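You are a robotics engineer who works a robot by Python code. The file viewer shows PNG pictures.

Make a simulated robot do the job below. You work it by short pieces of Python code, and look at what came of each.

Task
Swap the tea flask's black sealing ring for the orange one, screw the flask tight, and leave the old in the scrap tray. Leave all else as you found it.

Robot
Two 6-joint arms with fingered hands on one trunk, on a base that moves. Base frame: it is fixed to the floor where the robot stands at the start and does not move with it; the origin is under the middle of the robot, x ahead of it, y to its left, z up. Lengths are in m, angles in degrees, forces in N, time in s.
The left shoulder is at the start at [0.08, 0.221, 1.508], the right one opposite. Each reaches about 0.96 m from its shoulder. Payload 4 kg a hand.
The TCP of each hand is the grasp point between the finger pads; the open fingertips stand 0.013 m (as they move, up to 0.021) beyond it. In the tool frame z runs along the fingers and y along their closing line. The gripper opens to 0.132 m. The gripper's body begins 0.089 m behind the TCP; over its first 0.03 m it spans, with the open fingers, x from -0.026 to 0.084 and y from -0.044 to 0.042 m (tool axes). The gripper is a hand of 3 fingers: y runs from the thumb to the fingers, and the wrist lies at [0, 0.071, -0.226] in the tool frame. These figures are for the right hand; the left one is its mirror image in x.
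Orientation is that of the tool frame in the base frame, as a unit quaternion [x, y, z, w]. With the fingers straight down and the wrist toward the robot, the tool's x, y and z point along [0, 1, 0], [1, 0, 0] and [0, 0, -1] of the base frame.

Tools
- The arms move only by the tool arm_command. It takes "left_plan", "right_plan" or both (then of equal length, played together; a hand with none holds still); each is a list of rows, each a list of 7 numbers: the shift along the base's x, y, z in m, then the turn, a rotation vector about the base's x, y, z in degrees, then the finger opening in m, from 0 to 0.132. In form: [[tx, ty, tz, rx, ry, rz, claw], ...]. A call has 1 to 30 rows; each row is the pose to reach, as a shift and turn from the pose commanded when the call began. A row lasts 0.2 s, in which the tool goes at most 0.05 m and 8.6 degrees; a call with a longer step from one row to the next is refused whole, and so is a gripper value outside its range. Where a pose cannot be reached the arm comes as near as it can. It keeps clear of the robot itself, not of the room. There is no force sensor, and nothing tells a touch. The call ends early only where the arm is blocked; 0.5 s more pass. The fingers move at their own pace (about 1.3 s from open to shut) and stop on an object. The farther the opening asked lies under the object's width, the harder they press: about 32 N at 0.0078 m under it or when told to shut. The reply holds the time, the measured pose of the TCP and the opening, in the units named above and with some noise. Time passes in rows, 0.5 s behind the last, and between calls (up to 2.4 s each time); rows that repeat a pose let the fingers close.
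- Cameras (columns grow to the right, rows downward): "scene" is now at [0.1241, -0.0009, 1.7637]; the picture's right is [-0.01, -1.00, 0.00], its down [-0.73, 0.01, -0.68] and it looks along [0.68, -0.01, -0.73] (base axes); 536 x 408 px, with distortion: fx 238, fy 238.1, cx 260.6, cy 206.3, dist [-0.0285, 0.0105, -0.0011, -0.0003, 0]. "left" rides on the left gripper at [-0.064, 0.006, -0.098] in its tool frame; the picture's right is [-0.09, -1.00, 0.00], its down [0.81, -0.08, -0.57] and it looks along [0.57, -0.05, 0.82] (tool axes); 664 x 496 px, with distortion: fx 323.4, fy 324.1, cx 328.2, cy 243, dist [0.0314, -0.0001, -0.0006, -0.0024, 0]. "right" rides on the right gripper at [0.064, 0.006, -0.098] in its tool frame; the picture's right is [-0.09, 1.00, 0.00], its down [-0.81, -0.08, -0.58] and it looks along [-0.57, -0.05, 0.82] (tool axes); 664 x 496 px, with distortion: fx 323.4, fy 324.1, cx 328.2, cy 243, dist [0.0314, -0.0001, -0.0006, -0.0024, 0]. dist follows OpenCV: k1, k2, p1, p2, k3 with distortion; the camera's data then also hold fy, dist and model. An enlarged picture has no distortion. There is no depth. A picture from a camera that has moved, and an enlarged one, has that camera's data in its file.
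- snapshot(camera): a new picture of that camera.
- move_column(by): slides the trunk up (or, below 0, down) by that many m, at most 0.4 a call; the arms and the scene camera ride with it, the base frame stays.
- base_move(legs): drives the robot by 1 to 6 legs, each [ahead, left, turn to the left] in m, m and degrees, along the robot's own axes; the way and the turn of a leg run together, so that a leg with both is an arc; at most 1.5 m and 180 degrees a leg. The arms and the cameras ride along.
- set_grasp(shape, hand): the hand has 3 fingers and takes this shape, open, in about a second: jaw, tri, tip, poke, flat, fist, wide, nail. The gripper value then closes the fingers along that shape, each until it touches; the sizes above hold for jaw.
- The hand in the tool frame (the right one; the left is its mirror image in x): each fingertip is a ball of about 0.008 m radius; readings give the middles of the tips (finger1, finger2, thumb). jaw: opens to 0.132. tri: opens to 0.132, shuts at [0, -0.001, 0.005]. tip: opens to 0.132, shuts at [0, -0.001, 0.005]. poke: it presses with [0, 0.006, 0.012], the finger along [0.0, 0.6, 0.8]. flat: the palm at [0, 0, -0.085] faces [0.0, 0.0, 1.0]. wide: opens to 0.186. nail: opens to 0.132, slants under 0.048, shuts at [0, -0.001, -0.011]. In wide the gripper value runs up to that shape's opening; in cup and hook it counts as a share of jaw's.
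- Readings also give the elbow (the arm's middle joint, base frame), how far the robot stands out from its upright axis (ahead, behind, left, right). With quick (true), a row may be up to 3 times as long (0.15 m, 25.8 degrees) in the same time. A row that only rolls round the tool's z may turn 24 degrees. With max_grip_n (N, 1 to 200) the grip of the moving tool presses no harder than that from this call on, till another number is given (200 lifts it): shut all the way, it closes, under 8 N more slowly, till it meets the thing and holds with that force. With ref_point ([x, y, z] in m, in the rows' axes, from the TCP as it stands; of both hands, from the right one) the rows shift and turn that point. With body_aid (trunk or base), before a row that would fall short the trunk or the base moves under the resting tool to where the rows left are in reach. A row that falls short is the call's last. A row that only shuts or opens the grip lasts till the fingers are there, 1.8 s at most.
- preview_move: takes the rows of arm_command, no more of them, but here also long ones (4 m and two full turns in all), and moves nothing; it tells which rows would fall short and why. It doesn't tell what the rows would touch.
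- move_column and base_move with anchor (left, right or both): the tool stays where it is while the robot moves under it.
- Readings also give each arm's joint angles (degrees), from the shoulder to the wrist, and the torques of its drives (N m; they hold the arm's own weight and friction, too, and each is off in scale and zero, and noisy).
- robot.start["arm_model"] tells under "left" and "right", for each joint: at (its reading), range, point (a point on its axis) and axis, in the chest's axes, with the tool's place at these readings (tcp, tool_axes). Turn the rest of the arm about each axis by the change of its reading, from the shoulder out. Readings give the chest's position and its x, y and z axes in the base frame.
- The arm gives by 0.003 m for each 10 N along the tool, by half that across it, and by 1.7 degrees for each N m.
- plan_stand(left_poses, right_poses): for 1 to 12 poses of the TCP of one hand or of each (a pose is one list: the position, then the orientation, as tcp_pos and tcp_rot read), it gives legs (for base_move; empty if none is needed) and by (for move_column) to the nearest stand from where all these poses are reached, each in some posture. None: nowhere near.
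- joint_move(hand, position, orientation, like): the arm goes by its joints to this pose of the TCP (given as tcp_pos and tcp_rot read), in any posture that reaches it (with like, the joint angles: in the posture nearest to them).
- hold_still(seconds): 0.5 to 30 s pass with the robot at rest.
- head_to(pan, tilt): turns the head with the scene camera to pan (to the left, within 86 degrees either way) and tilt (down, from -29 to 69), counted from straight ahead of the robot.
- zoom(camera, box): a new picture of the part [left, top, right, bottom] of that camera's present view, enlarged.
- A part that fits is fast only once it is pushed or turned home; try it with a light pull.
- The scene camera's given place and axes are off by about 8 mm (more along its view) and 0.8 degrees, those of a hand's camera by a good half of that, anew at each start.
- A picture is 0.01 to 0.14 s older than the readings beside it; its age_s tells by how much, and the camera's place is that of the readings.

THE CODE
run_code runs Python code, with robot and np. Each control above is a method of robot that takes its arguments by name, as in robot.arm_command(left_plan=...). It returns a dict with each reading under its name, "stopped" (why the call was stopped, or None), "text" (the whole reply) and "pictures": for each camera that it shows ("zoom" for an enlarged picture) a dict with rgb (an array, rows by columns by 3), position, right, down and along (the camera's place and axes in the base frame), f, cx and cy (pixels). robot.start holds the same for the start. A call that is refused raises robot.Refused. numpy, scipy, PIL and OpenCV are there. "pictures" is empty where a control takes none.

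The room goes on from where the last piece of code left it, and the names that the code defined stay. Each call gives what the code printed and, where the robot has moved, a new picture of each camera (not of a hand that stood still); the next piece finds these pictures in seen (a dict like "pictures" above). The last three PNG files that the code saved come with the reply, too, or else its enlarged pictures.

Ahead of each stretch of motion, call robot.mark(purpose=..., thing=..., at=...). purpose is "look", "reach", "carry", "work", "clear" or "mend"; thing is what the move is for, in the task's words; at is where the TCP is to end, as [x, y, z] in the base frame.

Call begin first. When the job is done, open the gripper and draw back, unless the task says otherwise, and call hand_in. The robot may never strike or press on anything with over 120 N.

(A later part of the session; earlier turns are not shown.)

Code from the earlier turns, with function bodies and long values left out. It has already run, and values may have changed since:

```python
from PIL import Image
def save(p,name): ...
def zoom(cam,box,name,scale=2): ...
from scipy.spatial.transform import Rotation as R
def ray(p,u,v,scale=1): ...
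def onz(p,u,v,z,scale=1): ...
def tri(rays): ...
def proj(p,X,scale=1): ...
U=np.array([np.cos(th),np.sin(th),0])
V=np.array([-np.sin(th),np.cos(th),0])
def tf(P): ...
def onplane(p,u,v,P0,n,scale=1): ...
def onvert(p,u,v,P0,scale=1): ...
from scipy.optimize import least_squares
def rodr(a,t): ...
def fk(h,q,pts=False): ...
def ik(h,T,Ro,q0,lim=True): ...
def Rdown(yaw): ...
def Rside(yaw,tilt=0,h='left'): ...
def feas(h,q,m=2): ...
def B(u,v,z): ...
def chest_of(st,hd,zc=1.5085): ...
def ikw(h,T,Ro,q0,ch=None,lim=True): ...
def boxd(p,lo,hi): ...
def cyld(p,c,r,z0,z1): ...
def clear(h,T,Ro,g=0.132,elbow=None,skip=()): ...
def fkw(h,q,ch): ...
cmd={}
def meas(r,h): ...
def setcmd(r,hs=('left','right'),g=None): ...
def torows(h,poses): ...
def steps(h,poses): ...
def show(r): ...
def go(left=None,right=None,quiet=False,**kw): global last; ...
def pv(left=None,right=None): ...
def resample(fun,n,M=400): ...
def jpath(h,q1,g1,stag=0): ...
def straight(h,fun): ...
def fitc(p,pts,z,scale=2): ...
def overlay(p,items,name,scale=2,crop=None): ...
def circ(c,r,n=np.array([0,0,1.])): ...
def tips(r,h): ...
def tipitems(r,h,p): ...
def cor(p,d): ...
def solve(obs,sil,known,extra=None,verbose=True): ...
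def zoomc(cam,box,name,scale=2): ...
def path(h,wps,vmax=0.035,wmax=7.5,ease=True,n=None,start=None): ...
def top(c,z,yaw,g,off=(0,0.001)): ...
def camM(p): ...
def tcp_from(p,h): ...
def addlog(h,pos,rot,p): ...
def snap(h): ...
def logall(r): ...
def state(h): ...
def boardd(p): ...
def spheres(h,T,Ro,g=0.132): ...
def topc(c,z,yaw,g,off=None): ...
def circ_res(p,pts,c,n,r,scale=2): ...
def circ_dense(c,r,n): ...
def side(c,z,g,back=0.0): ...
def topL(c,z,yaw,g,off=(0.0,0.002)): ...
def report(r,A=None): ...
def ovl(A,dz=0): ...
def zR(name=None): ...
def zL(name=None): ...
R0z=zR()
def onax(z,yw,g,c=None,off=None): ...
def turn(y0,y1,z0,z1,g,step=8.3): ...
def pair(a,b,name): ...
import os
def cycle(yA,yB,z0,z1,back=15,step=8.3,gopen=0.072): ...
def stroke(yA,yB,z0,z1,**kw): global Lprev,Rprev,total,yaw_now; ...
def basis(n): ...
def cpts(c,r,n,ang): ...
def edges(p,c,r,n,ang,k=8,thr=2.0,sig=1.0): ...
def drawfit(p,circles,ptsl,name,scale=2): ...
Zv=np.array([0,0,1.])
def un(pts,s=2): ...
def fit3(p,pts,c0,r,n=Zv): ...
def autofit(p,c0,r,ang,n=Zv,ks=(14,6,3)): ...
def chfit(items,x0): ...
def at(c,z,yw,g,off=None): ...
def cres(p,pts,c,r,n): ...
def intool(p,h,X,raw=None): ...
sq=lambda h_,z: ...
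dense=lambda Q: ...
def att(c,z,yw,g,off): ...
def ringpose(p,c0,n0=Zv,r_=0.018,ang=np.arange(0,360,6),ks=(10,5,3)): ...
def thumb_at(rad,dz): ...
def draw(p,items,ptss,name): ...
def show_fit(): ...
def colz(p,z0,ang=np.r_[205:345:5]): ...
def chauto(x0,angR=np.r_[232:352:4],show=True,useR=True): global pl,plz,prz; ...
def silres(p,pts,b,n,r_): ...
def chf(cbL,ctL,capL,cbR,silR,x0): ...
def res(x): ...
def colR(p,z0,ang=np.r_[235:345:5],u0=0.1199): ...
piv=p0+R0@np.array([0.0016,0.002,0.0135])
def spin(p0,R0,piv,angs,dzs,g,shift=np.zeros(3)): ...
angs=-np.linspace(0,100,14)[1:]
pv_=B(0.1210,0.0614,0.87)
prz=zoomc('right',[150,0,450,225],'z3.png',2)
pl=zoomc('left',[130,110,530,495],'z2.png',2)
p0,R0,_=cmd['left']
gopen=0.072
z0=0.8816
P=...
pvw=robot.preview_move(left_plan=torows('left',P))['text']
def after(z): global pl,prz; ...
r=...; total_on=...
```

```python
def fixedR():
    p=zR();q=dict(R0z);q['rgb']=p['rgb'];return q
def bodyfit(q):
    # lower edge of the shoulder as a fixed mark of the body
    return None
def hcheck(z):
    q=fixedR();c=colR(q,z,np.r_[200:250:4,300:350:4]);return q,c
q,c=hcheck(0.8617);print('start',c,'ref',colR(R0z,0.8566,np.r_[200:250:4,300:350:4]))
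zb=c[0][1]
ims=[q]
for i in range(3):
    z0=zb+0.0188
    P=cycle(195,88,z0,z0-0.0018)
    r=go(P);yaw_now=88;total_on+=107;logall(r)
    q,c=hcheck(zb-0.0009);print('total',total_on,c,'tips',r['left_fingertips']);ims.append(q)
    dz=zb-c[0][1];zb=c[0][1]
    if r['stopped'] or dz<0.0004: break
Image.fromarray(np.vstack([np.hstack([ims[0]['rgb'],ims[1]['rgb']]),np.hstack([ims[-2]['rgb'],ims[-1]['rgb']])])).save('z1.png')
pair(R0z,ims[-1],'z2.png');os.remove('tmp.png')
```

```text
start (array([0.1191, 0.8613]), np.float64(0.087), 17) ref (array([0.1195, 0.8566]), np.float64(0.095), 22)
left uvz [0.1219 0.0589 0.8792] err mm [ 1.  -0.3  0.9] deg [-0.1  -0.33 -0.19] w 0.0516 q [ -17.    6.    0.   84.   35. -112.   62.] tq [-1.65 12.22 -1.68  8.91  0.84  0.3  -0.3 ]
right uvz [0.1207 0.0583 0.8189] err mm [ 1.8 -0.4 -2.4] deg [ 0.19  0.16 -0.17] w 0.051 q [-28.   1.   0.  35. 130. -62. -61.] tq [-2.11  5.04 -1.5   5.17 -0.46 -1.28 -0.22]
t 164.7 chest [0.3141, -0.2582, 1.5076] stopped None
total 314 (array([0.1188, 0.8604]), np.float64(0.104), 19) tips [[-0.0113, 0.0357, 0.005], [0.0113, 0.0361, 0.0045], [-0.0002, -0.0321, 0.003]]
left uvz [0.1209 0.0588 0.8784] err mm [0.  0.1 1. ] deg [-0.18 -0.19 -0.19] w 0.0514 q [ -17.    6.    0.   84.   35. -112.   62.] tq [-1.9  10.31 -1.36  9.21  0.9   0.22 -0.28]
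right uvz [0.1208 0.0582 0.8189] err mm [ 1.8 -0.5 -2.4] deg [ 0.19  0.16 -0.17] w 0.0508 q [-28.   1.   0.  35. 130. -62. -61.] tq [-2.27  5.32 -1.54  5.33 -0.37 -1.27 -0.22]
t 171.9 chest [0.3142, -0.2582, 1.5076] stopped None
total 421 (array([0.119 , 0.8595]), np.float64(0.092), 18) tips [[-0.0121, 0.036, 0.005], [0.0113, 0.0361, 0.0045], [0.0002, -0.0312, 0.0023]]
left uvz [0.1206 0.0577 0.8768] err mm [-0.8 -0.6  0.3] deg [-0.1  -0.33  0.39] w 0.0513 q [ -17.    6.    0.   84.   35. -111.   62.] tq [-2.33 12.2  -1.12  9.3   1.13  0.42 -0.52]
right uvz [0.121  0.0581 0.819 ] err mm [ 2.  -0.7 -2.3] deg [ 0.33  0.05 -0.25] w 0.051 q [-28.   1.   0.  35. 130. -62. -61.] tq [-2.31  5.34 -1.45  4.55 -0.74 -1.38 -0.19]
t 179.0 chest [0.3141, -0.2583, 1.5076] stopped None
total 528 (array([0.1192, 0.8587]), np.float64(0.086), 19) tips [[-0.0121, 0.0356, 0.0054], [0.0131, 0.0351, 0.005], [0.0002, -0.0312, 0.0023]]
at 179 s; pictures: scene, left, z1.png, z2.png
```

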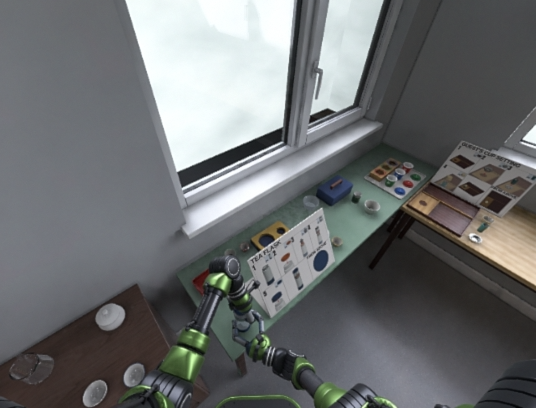

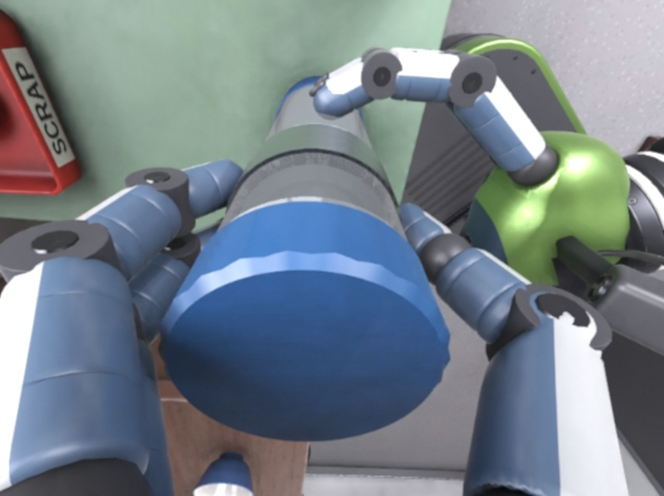

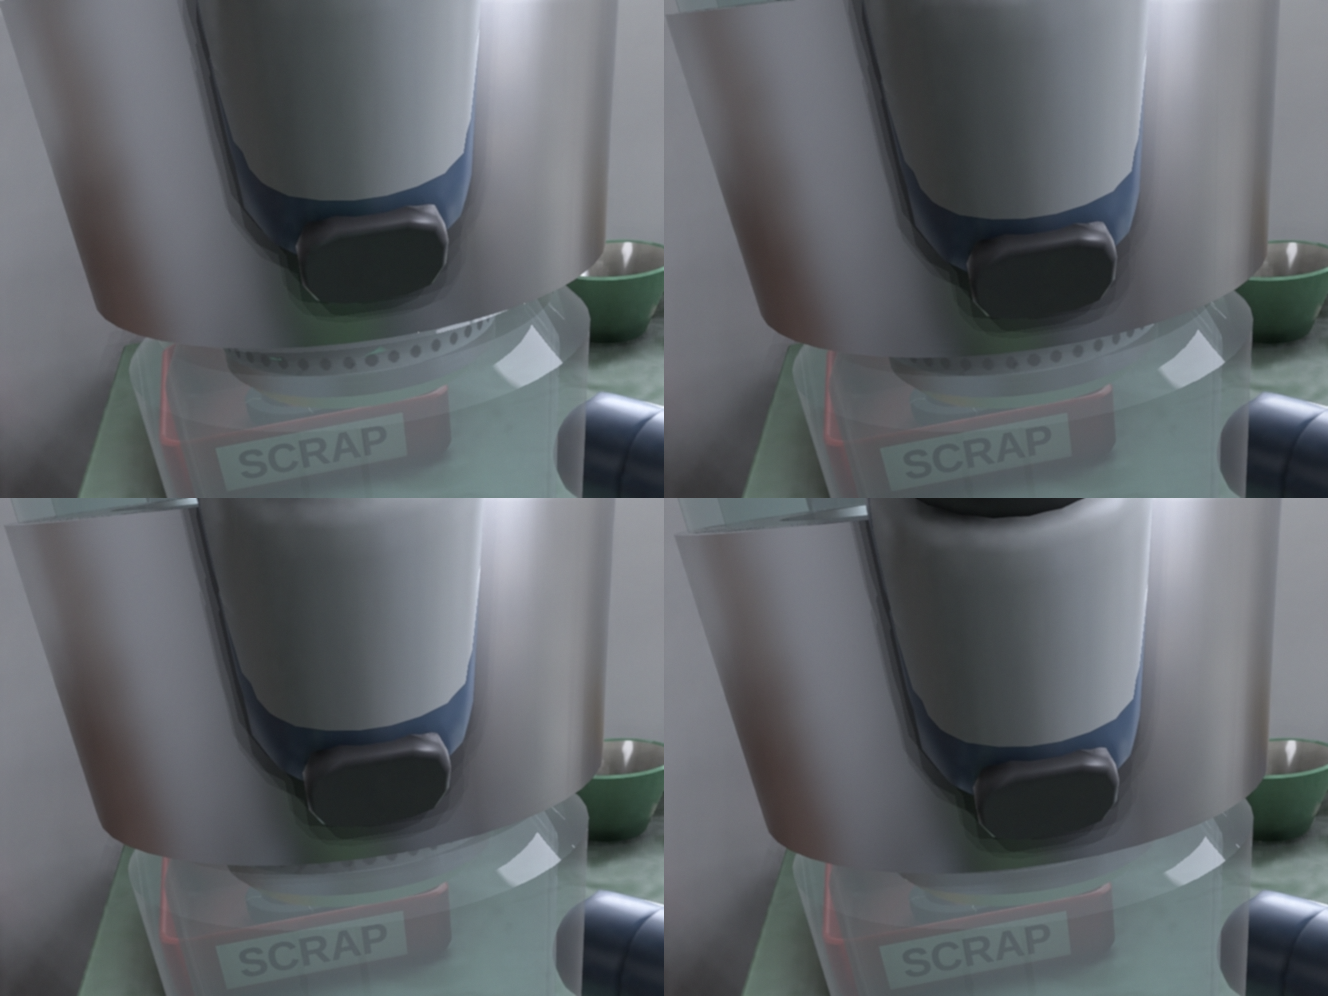

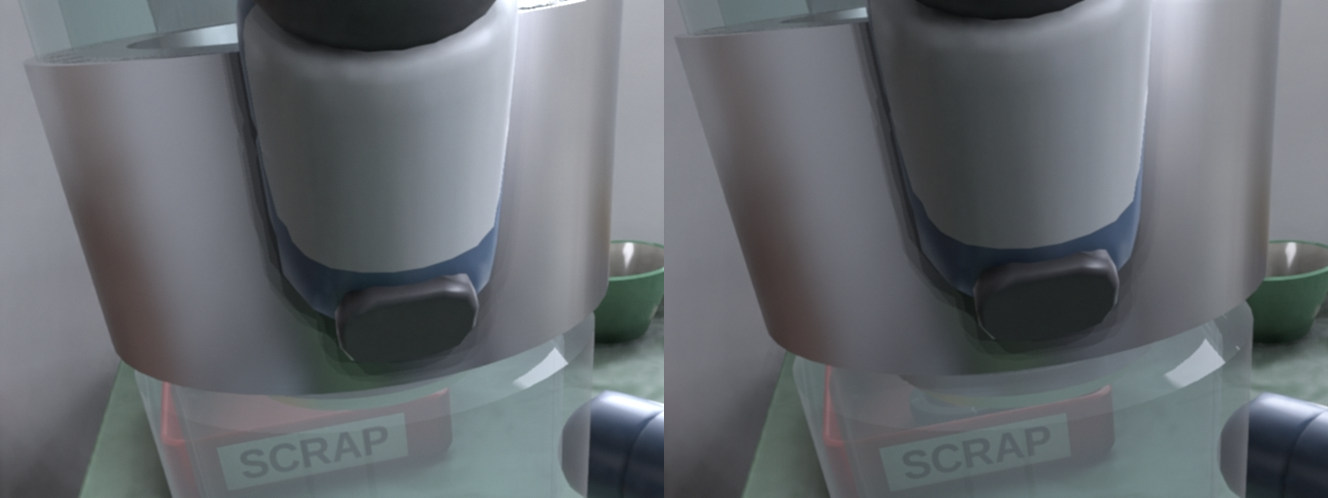

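```python
Ls=[]
for i in range(2):
    z0=zb+0.0188
    P=cycle(195,88,z0,z0-0.0018)
    r=go(P);yaw_now=88;total_on+=107;logall(r)
    q,c=hcheck(zb-0.0009);print('total',total_on,c,'tips',r['left_fingertips']);ims.append(q);Ls.append(zL())
    dz=zb-c[0][1];zb=c[0][1]
    if r['stopped'] or dz<0.0006 or abs(r['left_joint torques'][6])>0.9: break
pair(Ls[0],Ls[-1],'z1.png')
pair(R0z,ims[-1],'z2.png');os.remove('tmp.png')
```

```text
left uvz [0.1207 0.0587 0.8767] err mm [-0.2  0.2  1. ] deg [-0.25 -0.04 -0.08] w 0.0512 q [ -17.    6.    0.   84.   35. -111.   62.] tq [-2.18 11.9  -1.95  8.42  1.05  0.29 -0.29]
right uvz [0.1209 0.0582 0.8189] err mm [ 1.9 -0.6 -2.4] deg [ 0.33  0.05 -0.25] w 0.051 q [-28.   1.   0.  35. 130. -62. -61.] tq [-2.46  5.02 -1.5   5.6  -0.61 -1.22 -0.19]
t 186.1 chest [0.3142, -0.2582, 1.5076] stopped None
total 635 (array([0.1191, 0.8578]), np.float64(0.111), 18) tips [[-0.0121, 0.0356, 0.0054], [0.0131, 0.0351, 0.005], [0.0002, -0.0312, 0.0023]]
left uvz [0.1204 0.0588 0.8761] err mm [-0.4  0.4  1.3] deg [-0.03 -0.11  0.03] w 0.0516 q [ -17.    6.    0.   83.   35. -111.   62.] tq [-1.16 12.97 -1.42  8.95  0.66  0.18 -0.42]
right uvz [0.1207 0.0584 0.819 ] err mm [ 1.9 -0.3 -2.3] deg [ 0.19  0.16 -0.39] w 0.051 q [-28.   1.   0.  35. 131. -62. -61.] tq [-2.31  5.24 -1.39  4.55 -0.48 -1.26 -0.26]
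t 193.4 chest [0.3141, -0.258, 1.5076] stopped None
total 742 (array([0.119, 0.857]), np.float64(0.117), 22) tips [[-0.0121, 0.0356, 0.0054], [0.0131, 0.0351, 0.005], [0.0002, -0.0312, 0.0023]]
at 193 s; pictures: scene, z1.png, z2.png
```

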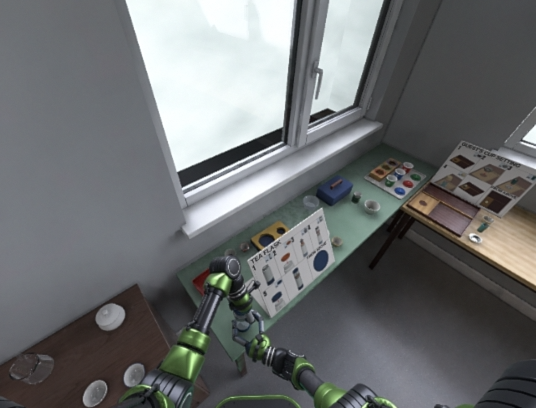

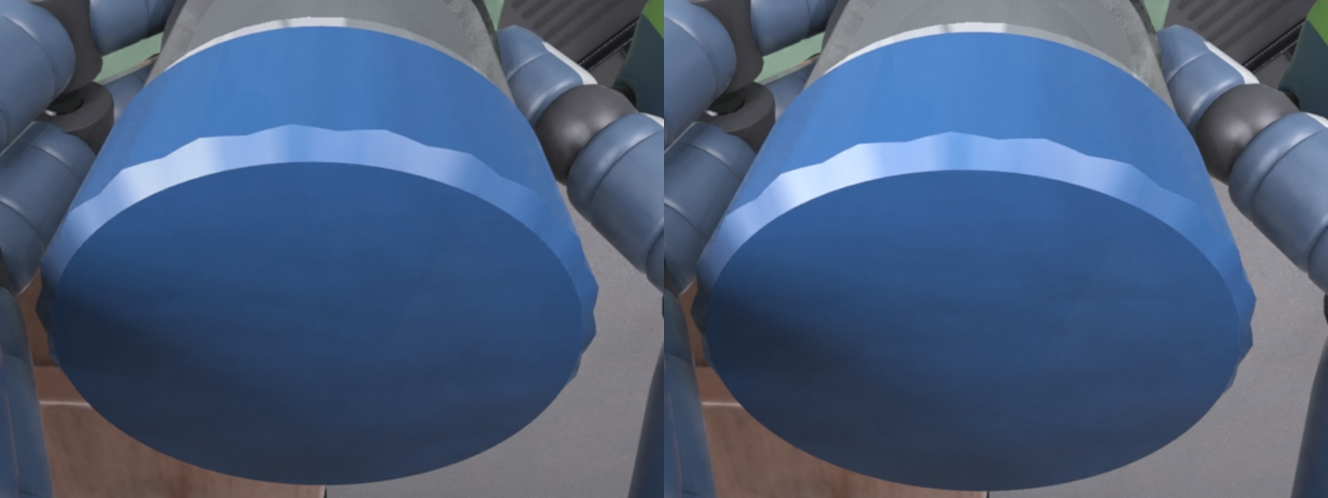

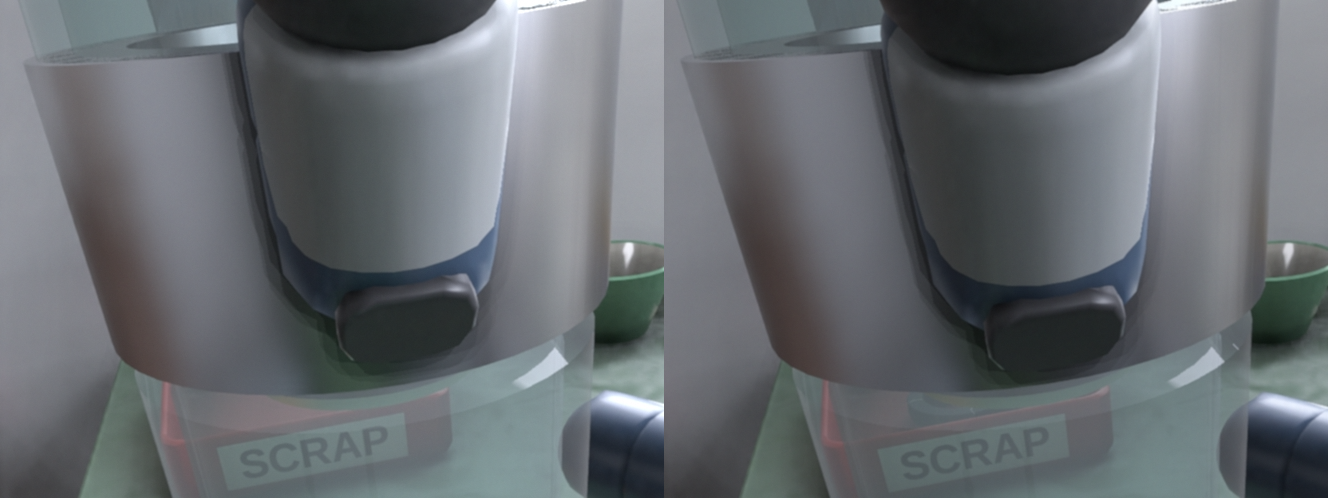

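```python
z0=zb+0.0188
P=cycle(168,128,z0,z0-0.001)
k=len(P)-5
r=go(P[:k]);Lg=zL();qg=fixedR();tq0=np.array(r['left_joint torques'])
r=go(P[k:]);yaw_now=128;total_on+=40;logall(r)
q,c=hcheck(zb-0.0003);print('total',total_on,c,'tips',r['left_fingertips']);Ln=zL()
pair(Lg,Ln,'z1.png')
pair(qg,q,'z2.png');os.remove('tmp.png')
```

```text
left uvz [0.1246 0.0612 0.8739] err mm [ 0.9 -0.2 -1.9] deg [0.17 0.19 0.01] w 0.0516 q [-19.  -7.   0.  98.  29. -63. 130.] tq [-0.73  9.68 -1.15 11.7   1.04  1.3   0.03]
right uvz [0.1203 0.0582 0.8189] err mm [ 1.4 -0.3 -2.4] deg [0.08 0.03 0.01] w 0.051 q [-28.   1.   0.  35. 130. -62. -61.] tq [-1.23  6.21 -1.31  5.27 -0.33 -1.35 -0.11]
t 197.6 chest [0.3138, -0.2581, 1.5076] stopped None
left uvz [0.1217 0.0594 0.8753] err mm [-0.9  0.7  0.5] deg [0.21 0.36 2.02] w 0.051 q [-15.  -1.   0.  92.  40. -87.  96.] tq [-2.22 11.4  -2.01  9.51  1.04  0.33 -1.38]
right uvz [0.1214 0.0578 0.8195] err mm [ 2.1 -1.2 -1.8] deg [ 0.11  0.19 -2.1 ] w 0.0513 q [-29.   1.   0.  35. 134. -60. -62.] tq [-3.7   3.94 -1.51  5.18 -1.54 -1.77 -0.38]
t 199.0 chest [0.3134, -0.2587, 1.5074] stopped None
total 782 (array([0.119 , 0.8568]), np.float64(0.12), 13) tips [[-0.0122, 0.0368, 0.0046], [0.0114, 0.0343, 0.0055], [0.0002, -0.0312, 0.0023]]
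at 199 s; pictures: scene, left, z1.png, z2.png
```

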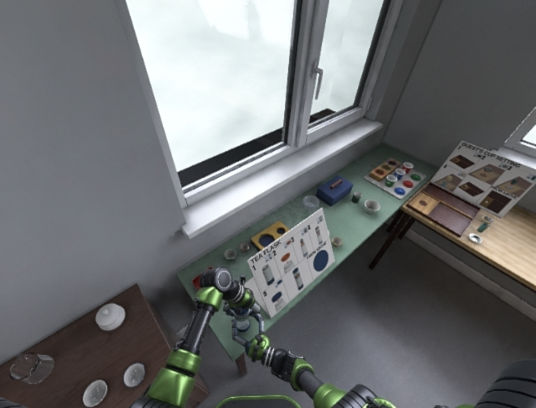

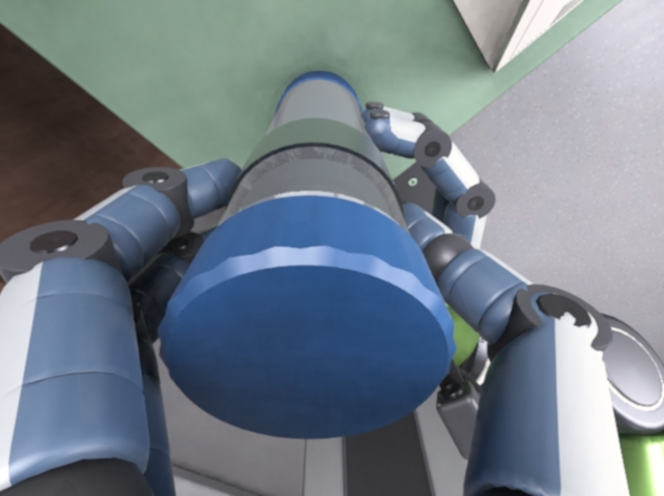

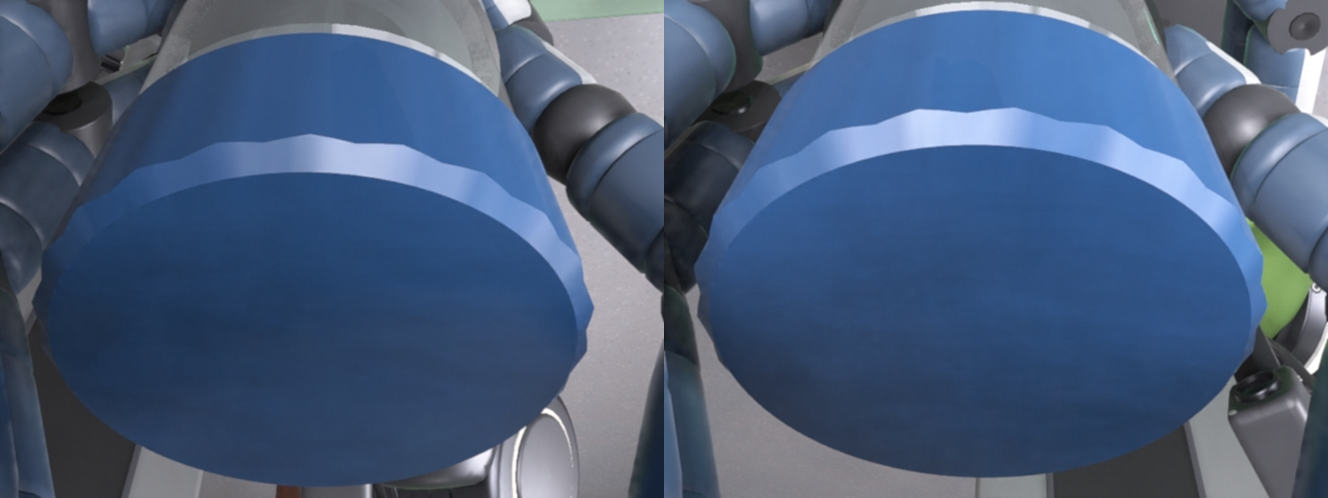

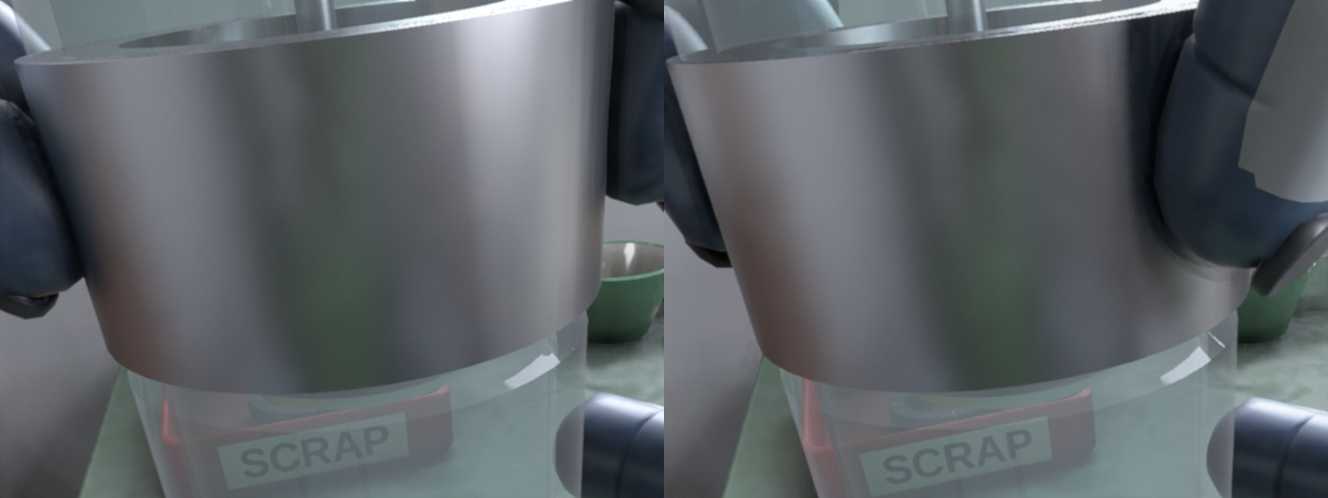

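```python
def hz(name):
    return zoomc('right',[290,120,420,217],name,2)
ha=hz('tmp.png');La=zoomc('left',[220,220,400,355],'tmp.png',2)
zc_=z0-0.001
P=turn(128,116,zc_,zc_-0.0002,0.035,6)
r=go(P);yaw_now=116;total_on+=12;logall(r)
q,c=hcheck(0.8567);print('total',total_on,c,'tips',r['left_fingertips'],r['right_fingertips'])
hb=hz('tmp.png');Lb=zoomc('left',[220,220,400,355],'tmp.png',2)
pair(La,Lb,'z1.png');pair(ha,hb,'z2.png');os.remove('tmp.png')
```

```text
left uvz [0.1195 0.0599 0.8751] err mm [-1.9  2.3  0.5] deg [0.48 0.32 1.64] w 0.0498 q [-15.   1.   0.  90.  39. -95.  86.] tq [-2.62 14.03 -1.62 10.05  1.37  1.38 -1.53]
right uvz [0.1236 0.0604 0.8192] err mm [ 5.4 -0.1 -2.1] deg [ 0.57  0.57 -1.9 ] w 0.0509 q [-29.   1.   0.  35. 133. -61. -61.] tq [-5.18  2.81 -1.41  3.95 -2.53 -2.03 -0.33]
t 199.9 chest [0.3131, -0.2588, 1.5073] stopped None
total 794 (array([0.1187, 0.8558]), np.float64(0.106), 6) tips [[-0.0122, 0.0368, 0.0046], [0.0119, 0.0302, 0.0042], [-0.0003, -0.0304, 0.0026]] [[0.0123, 0.0343, 0.0046], [-0.0118, 0.0328, 0.0041], [0.0007, -0.034, 0.0045]]
at 200 s; pictures: scene, left, z1.png, z2.png
```

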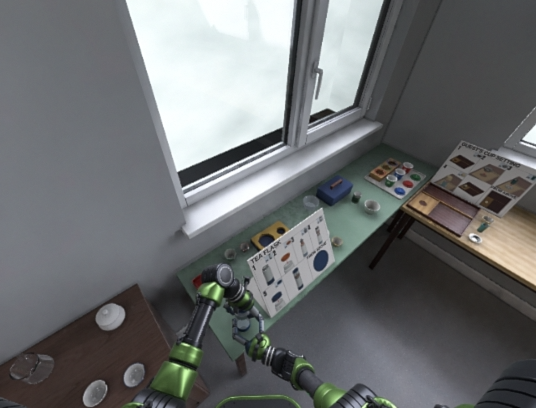

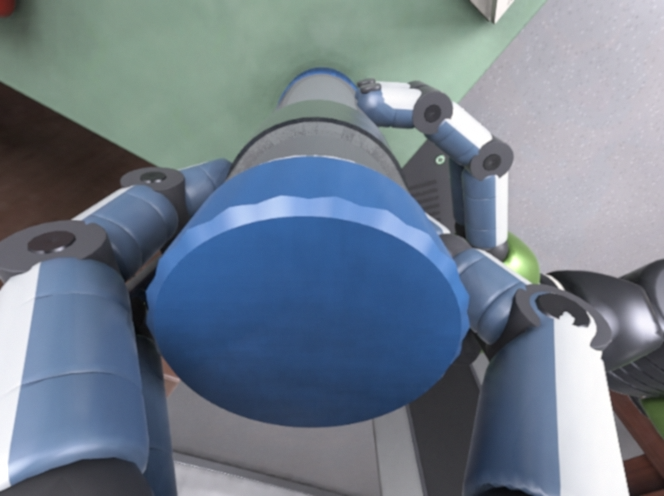

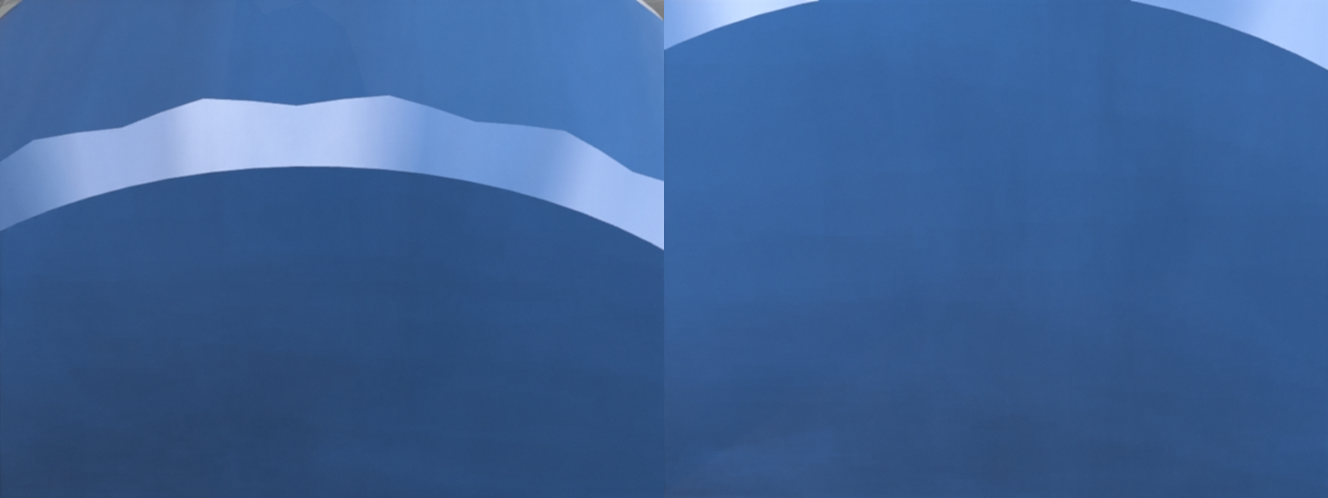

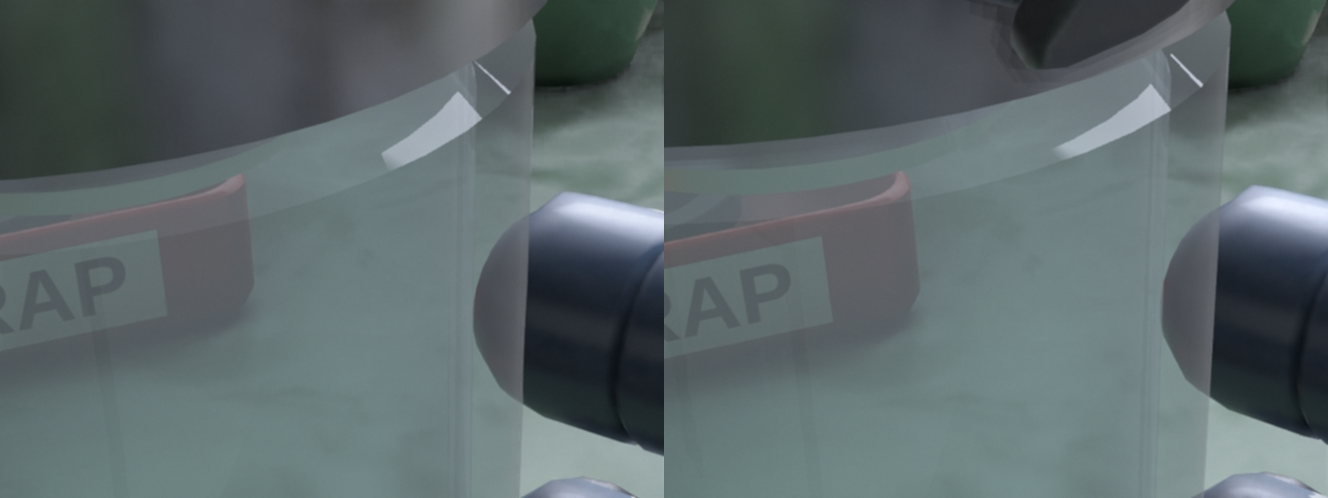

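```python
report(r)
pl=zoomc('left',[120,50,520,440],'z1.png',2)
prz=zoomc('right',[100,0,560,420],'z2.png',2)
ps=zoom('scene',[190,260,300,342],'z3.png',2)
```

```text
left state [0.1198 0.0587 0.8752] [-2.2  1.1  0.6] [0.4  0.37 1.87] tips [[-0.0122, 0.0368, 0.0046], [0.0119, 0.0302, 0.0042], [-0.0003, -0.0304, 0.0026]]
right state [0.1229 0.0584 0.8187] [ 3.8 -1.5 -2.6] [ 0.59  0.54 -1.75] tips [[0.0123, 0.0343, 0.0046], [-0.0118, 0.0328, 0.0041], [0.0007, -0.034, 0.0045]]
at 200 s; pictures: z1.png, z2.png, z3.png
```

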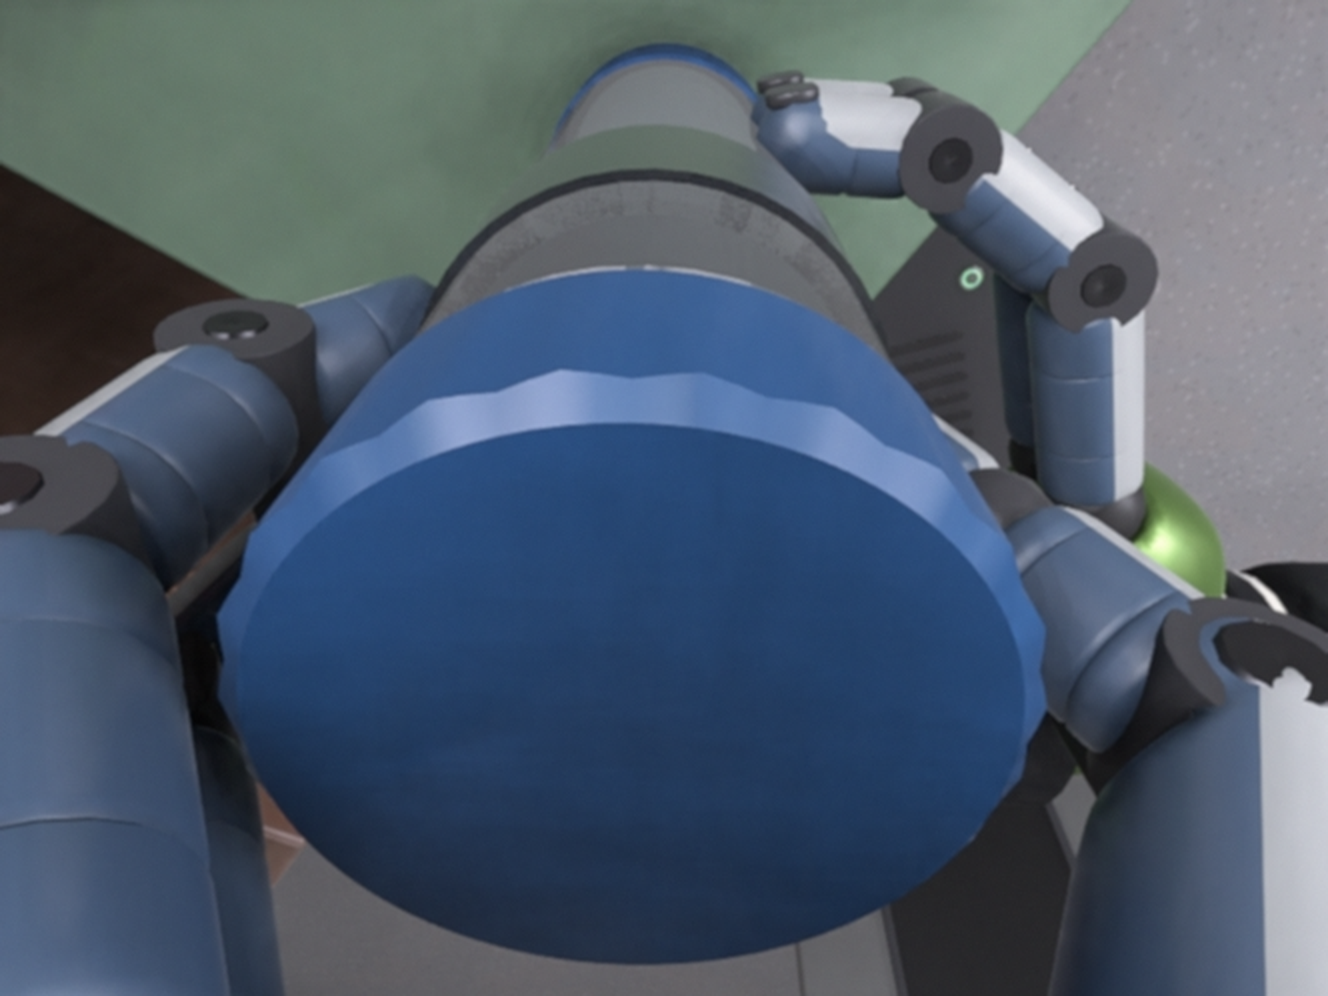

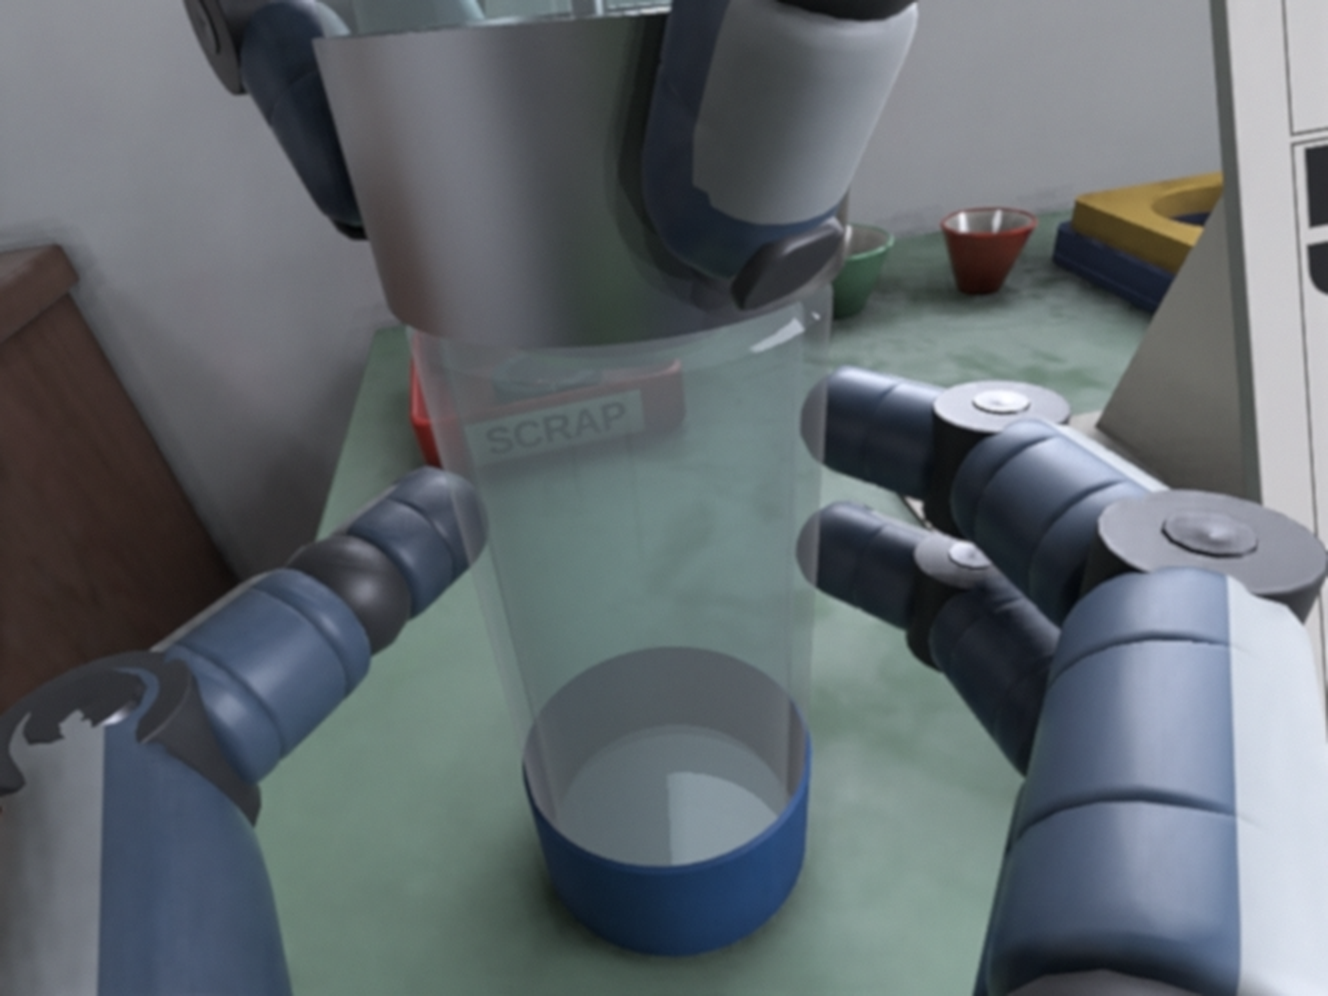

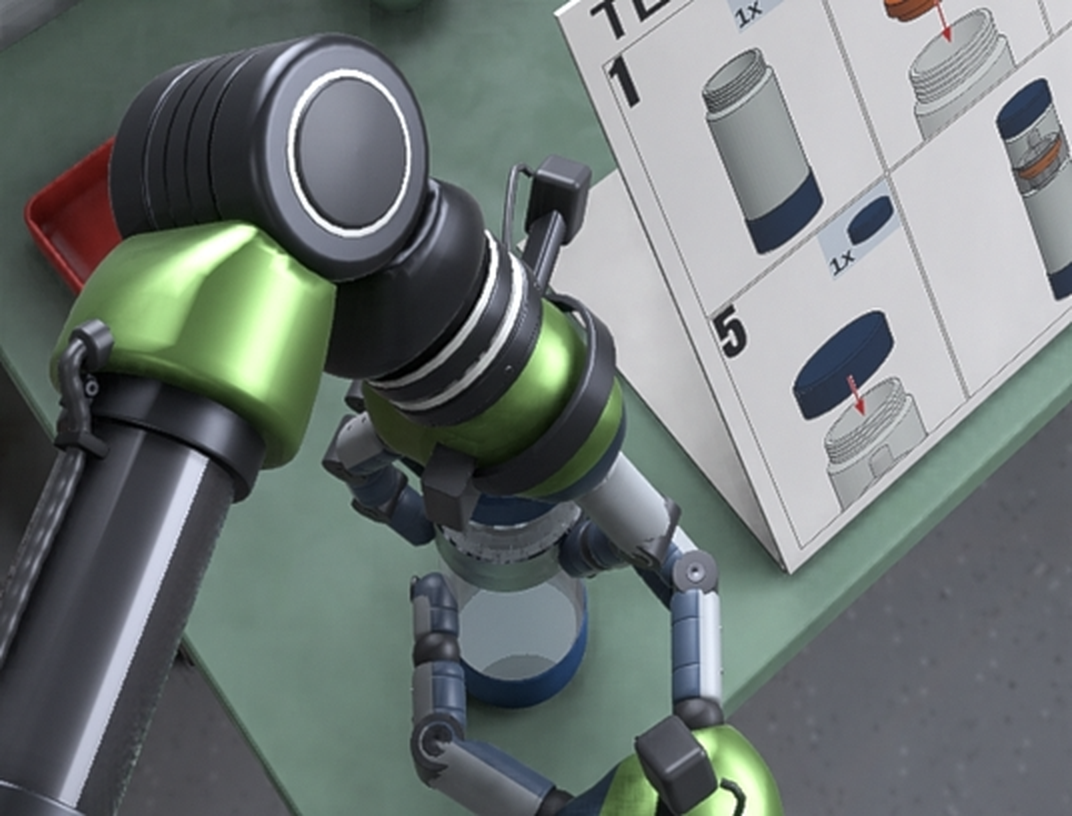

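```python
capL=un([(240,680),(255,600),(310,525),(400,468),(510,434),(620,423),(730,434),(840,472),(930,530),(995,605),(1025,700),(1005,790),(940,870),(840,930),(740,956),(640,964),(520,950),(410,908),(320,845),(260,765)])
ctL=un([(435,300),(470,240),(520,203),(580,178),(650,169),(720,178),(780,207),(835,255),(872,315)])
bootL=un([(555,135),(575,95),(610,60),(640,47),(670,44),(700,52),(735,72),(755,98)])
bootT=un([(524,770),(535,810),(575,848),(650,872),(720,865),(775,830),(806,780),(808,735),(780,685),(730,655),(670,646),(610,657),(555,697)])
bootB=un([(550,885),(590,928),(640,951),(690,954),(745,935),(785,900),(803,860)])
colB=un([(390,305),(430,331),(500,346),(580,347),(660,339),(720,327)])
def flfit():
    def res(x):
        b=B(*x[:3]);n=Zv+x[3]*U+x[4]*V;n/=np.linalg.norm(n);dR=x[5]*U+x[6]*V+x[7]*Zv
        return np.r_[cres(pl,capL,b+0.2053*n,0.0272,n),cres(pl,ctL,b+0.1532*n,0.0294,n),cres(pl,bootL,b,x[8],n),
                     cres(prz,bootT,b+dR+x[9]*n,x[8],n),cres(prz,bootB,b+dR,x[8],n),cres(prz,colB,b+dR+0.1265*n,0.0294,n),(x[5:8]-[-0.001,-0.002,0])*0.2,(x[2]-0.730)*0.5]*1000
    s=least_squares(res,[0.121,0.061,0.73,0,0,0,0,0,0.029,0.022],x_scale=0.001,loss='soft_l1',f_scale=0.3);x=s.x
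    print(x.round(4),np.degrees(x[3:5]).round(2),np.sqrt((s.fun**2).mean()));return x
xf=flfit()
b=B(*xf[:3]);n=Zv+xf[3]*U+xf[4]*V;n/=np.linalg.norm(n)
print('collar axis',tf(b+0.14*n),intool(pl,'left',b+0.14*n),'at right hand',tf(b+0.089*n),intool(prz,'right',b+0.089*n+xf[5]*U+xf[6]*V+xf[7]*Zv))
def knurl(p,caps,peaks,z0):
    c,e=fit3(p,caps,z0,0.0272)
    out=[]
    for u_,v_ in peaks:
        X=onz(p,u_,v_,c[2]-0.002);d=X-c;out.append((np.degrees(np.arctan2(d@V,d@U)).round(1),np.hypot(d@U,d@V).round(4)))
    return tf(c),out
print('now',knurl(pl,capL,un([(430,398),(565,369),(703,373),(833,407),(935,465)]),B(0.125,0.063,0.935)))
capA=[(48,310),(70,250),(130,205),(220,178),(305,172),(390,180),(480,210),(550,260),(578,325),(555,395),(490,447),(400,477),(300,484),(200,468),(110,425),(60,365)]
print('grip168',knurl(Lg,capA,[(218,142),(310,134),(402,144),(485,173)],B(0.121,0.061,0.935)))
capB=[(u_-664,v_) for u_,v_ in [(712,290),(735,232),(800,182),(880,153),(970,144),(1060,153),(1150,185),(1220,235),(1253,310),(1230,380),(1170,433),(1080,467),(980,476),(880,462),(790,422),(730,360)]]
print('yaw128',knurl(Ln,capB,[(919-664,108),(1015-664,107),(1108-664,126),(1180-664,160)],B(0.121,0.061,0.935)))
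```

```text
[ 0.1205  0.0623  0.7306  0.0463  0.0203 -0.0005 -0.0027  0.      0.0296  0.03  ] [2.66 1.17] 0.3510265115989297
collar axis [0.127  0.0652 0.8704] [-0.0094  0.0024  0.0048] at right hand [0.1246 0.0641 0.8195] [0.001  0.0005 0.0032]
now (array([0.1308, 0.0669, 0.9366]), [(np.float64(52.7), np.float64(0.0297)), (np.float64(38.3), np.float64(0.0298)), (np.float64(24.6), np.float64(0.0298)), (np.float64(10.7), np.float64(0.0297)), (np.float64(-3.0), np.float64(0.0295))])
grip168 (array([0.1228, 0.0619, 0.9359]), [(np.float64(97.2), np.float64(0.0292)), (np.float64(82.2), np.float64(0.0292)), (np.float64(67.2), np.float64(0.0293)), (np.float64(51.7), np.float64(0.0294))])
yaw128 (array([0.1242, 0.0639, 0.9352]), [(np.float64(53.7), np.float64(0.0296)), (np.float64(39.1), np.float64(0.0296)), (np.float64(24.1), np.float64(0.0295)), (np.float64(10.0), np.float64(0.0294))])
at 200 s; pictures: none, as the robot has not moved
```

```python
zc2=0.8755
P=[onax(zc_,118.5,0.035),onax(zc_,118.5,0.08)]+[onax(zc2,y_,0.08,B(0.1225,0.062,0.87)) for y_ in (111,103,95)]
print(robot.preview_move(left_plan=torows('left',P))['text'])
print([clear('left',p,Ro,0.08,skip=('str','cham','body')) for p,Ro,g in P])
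robot.mark(purpose='clear',thing='upper chamber of the tea flask, screwed tight',at=[float(x) for x in P[-1][0]])
r=go(P);yaw_now=95;logall(r);report(r)
pl=zoomc('left',[120,50,520,460],'z1.png',2)
prz=zoomc('right',[100,0,560,420],'z2.png',2)
q=fixedR();pair(R0z,q,'z3.png');os.remove('tmp.png')
```

```text
every row is in reach
left fingertips at the last pose, as now bent (base frame): [[0.735, -0.051, 0.87], [0.71, -0.047, 0.871], [0.694, -0.106, 0.872]]
[(np.float64(0.034), 'board', 9), (np.float64(0.034), 'board', 9), (np.float64(0.036), 'board', 9), (np.float64(0.042), 'board', 9), (np.float64(0.049), 'board', 9)]
left uvz [0.1248 0.0606 0.8765] err mm [2.5 0.1 1. ] deg [-0.25 -0.06 -0.07] w 0.0799 q [ -16.    6.    0.   85.   37. -108.   68.] tq [-0.9  11.27 -1.5   8.05  0.44 -0.21  0.15]
right uvz [0.1196 0.0583 0.8189] err mm [ 0.9  0.2 -2.4] deg [ 0.04 -0.08 -0.09] w 0.051 q [-28.   1.   0.  35. 130. -62. -61.] tq [-0.81  6.4  -1.46  5.8   0.24 -1.2  -0.16]
t 202.2 chest [0.3129, -0.2587, 1.5083] stopped None
left state [0.1228 0.0595 0.8767] [0.2 0.2 1.2] [-0.14 -0.05  0.01] tips [[-0.0114, 0.0483, 0.005], [0.0114, 0.0483, 0.0057], [0.0004, -0.0493, 0.0041]]
right state [0.1211 0.0593 0.8182] [ 2.7  0.2 -3.1] [ 0.15 -0.1  -0.07] tips [[0.0121, 0.0344, 0.0052], [-0.0116, 0.0344, 0.0053], [0.0003, -0.0315, 0.0028]]
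at 202 s; pictures: scene, right, left, z1.png, z2.png, z3.png
```

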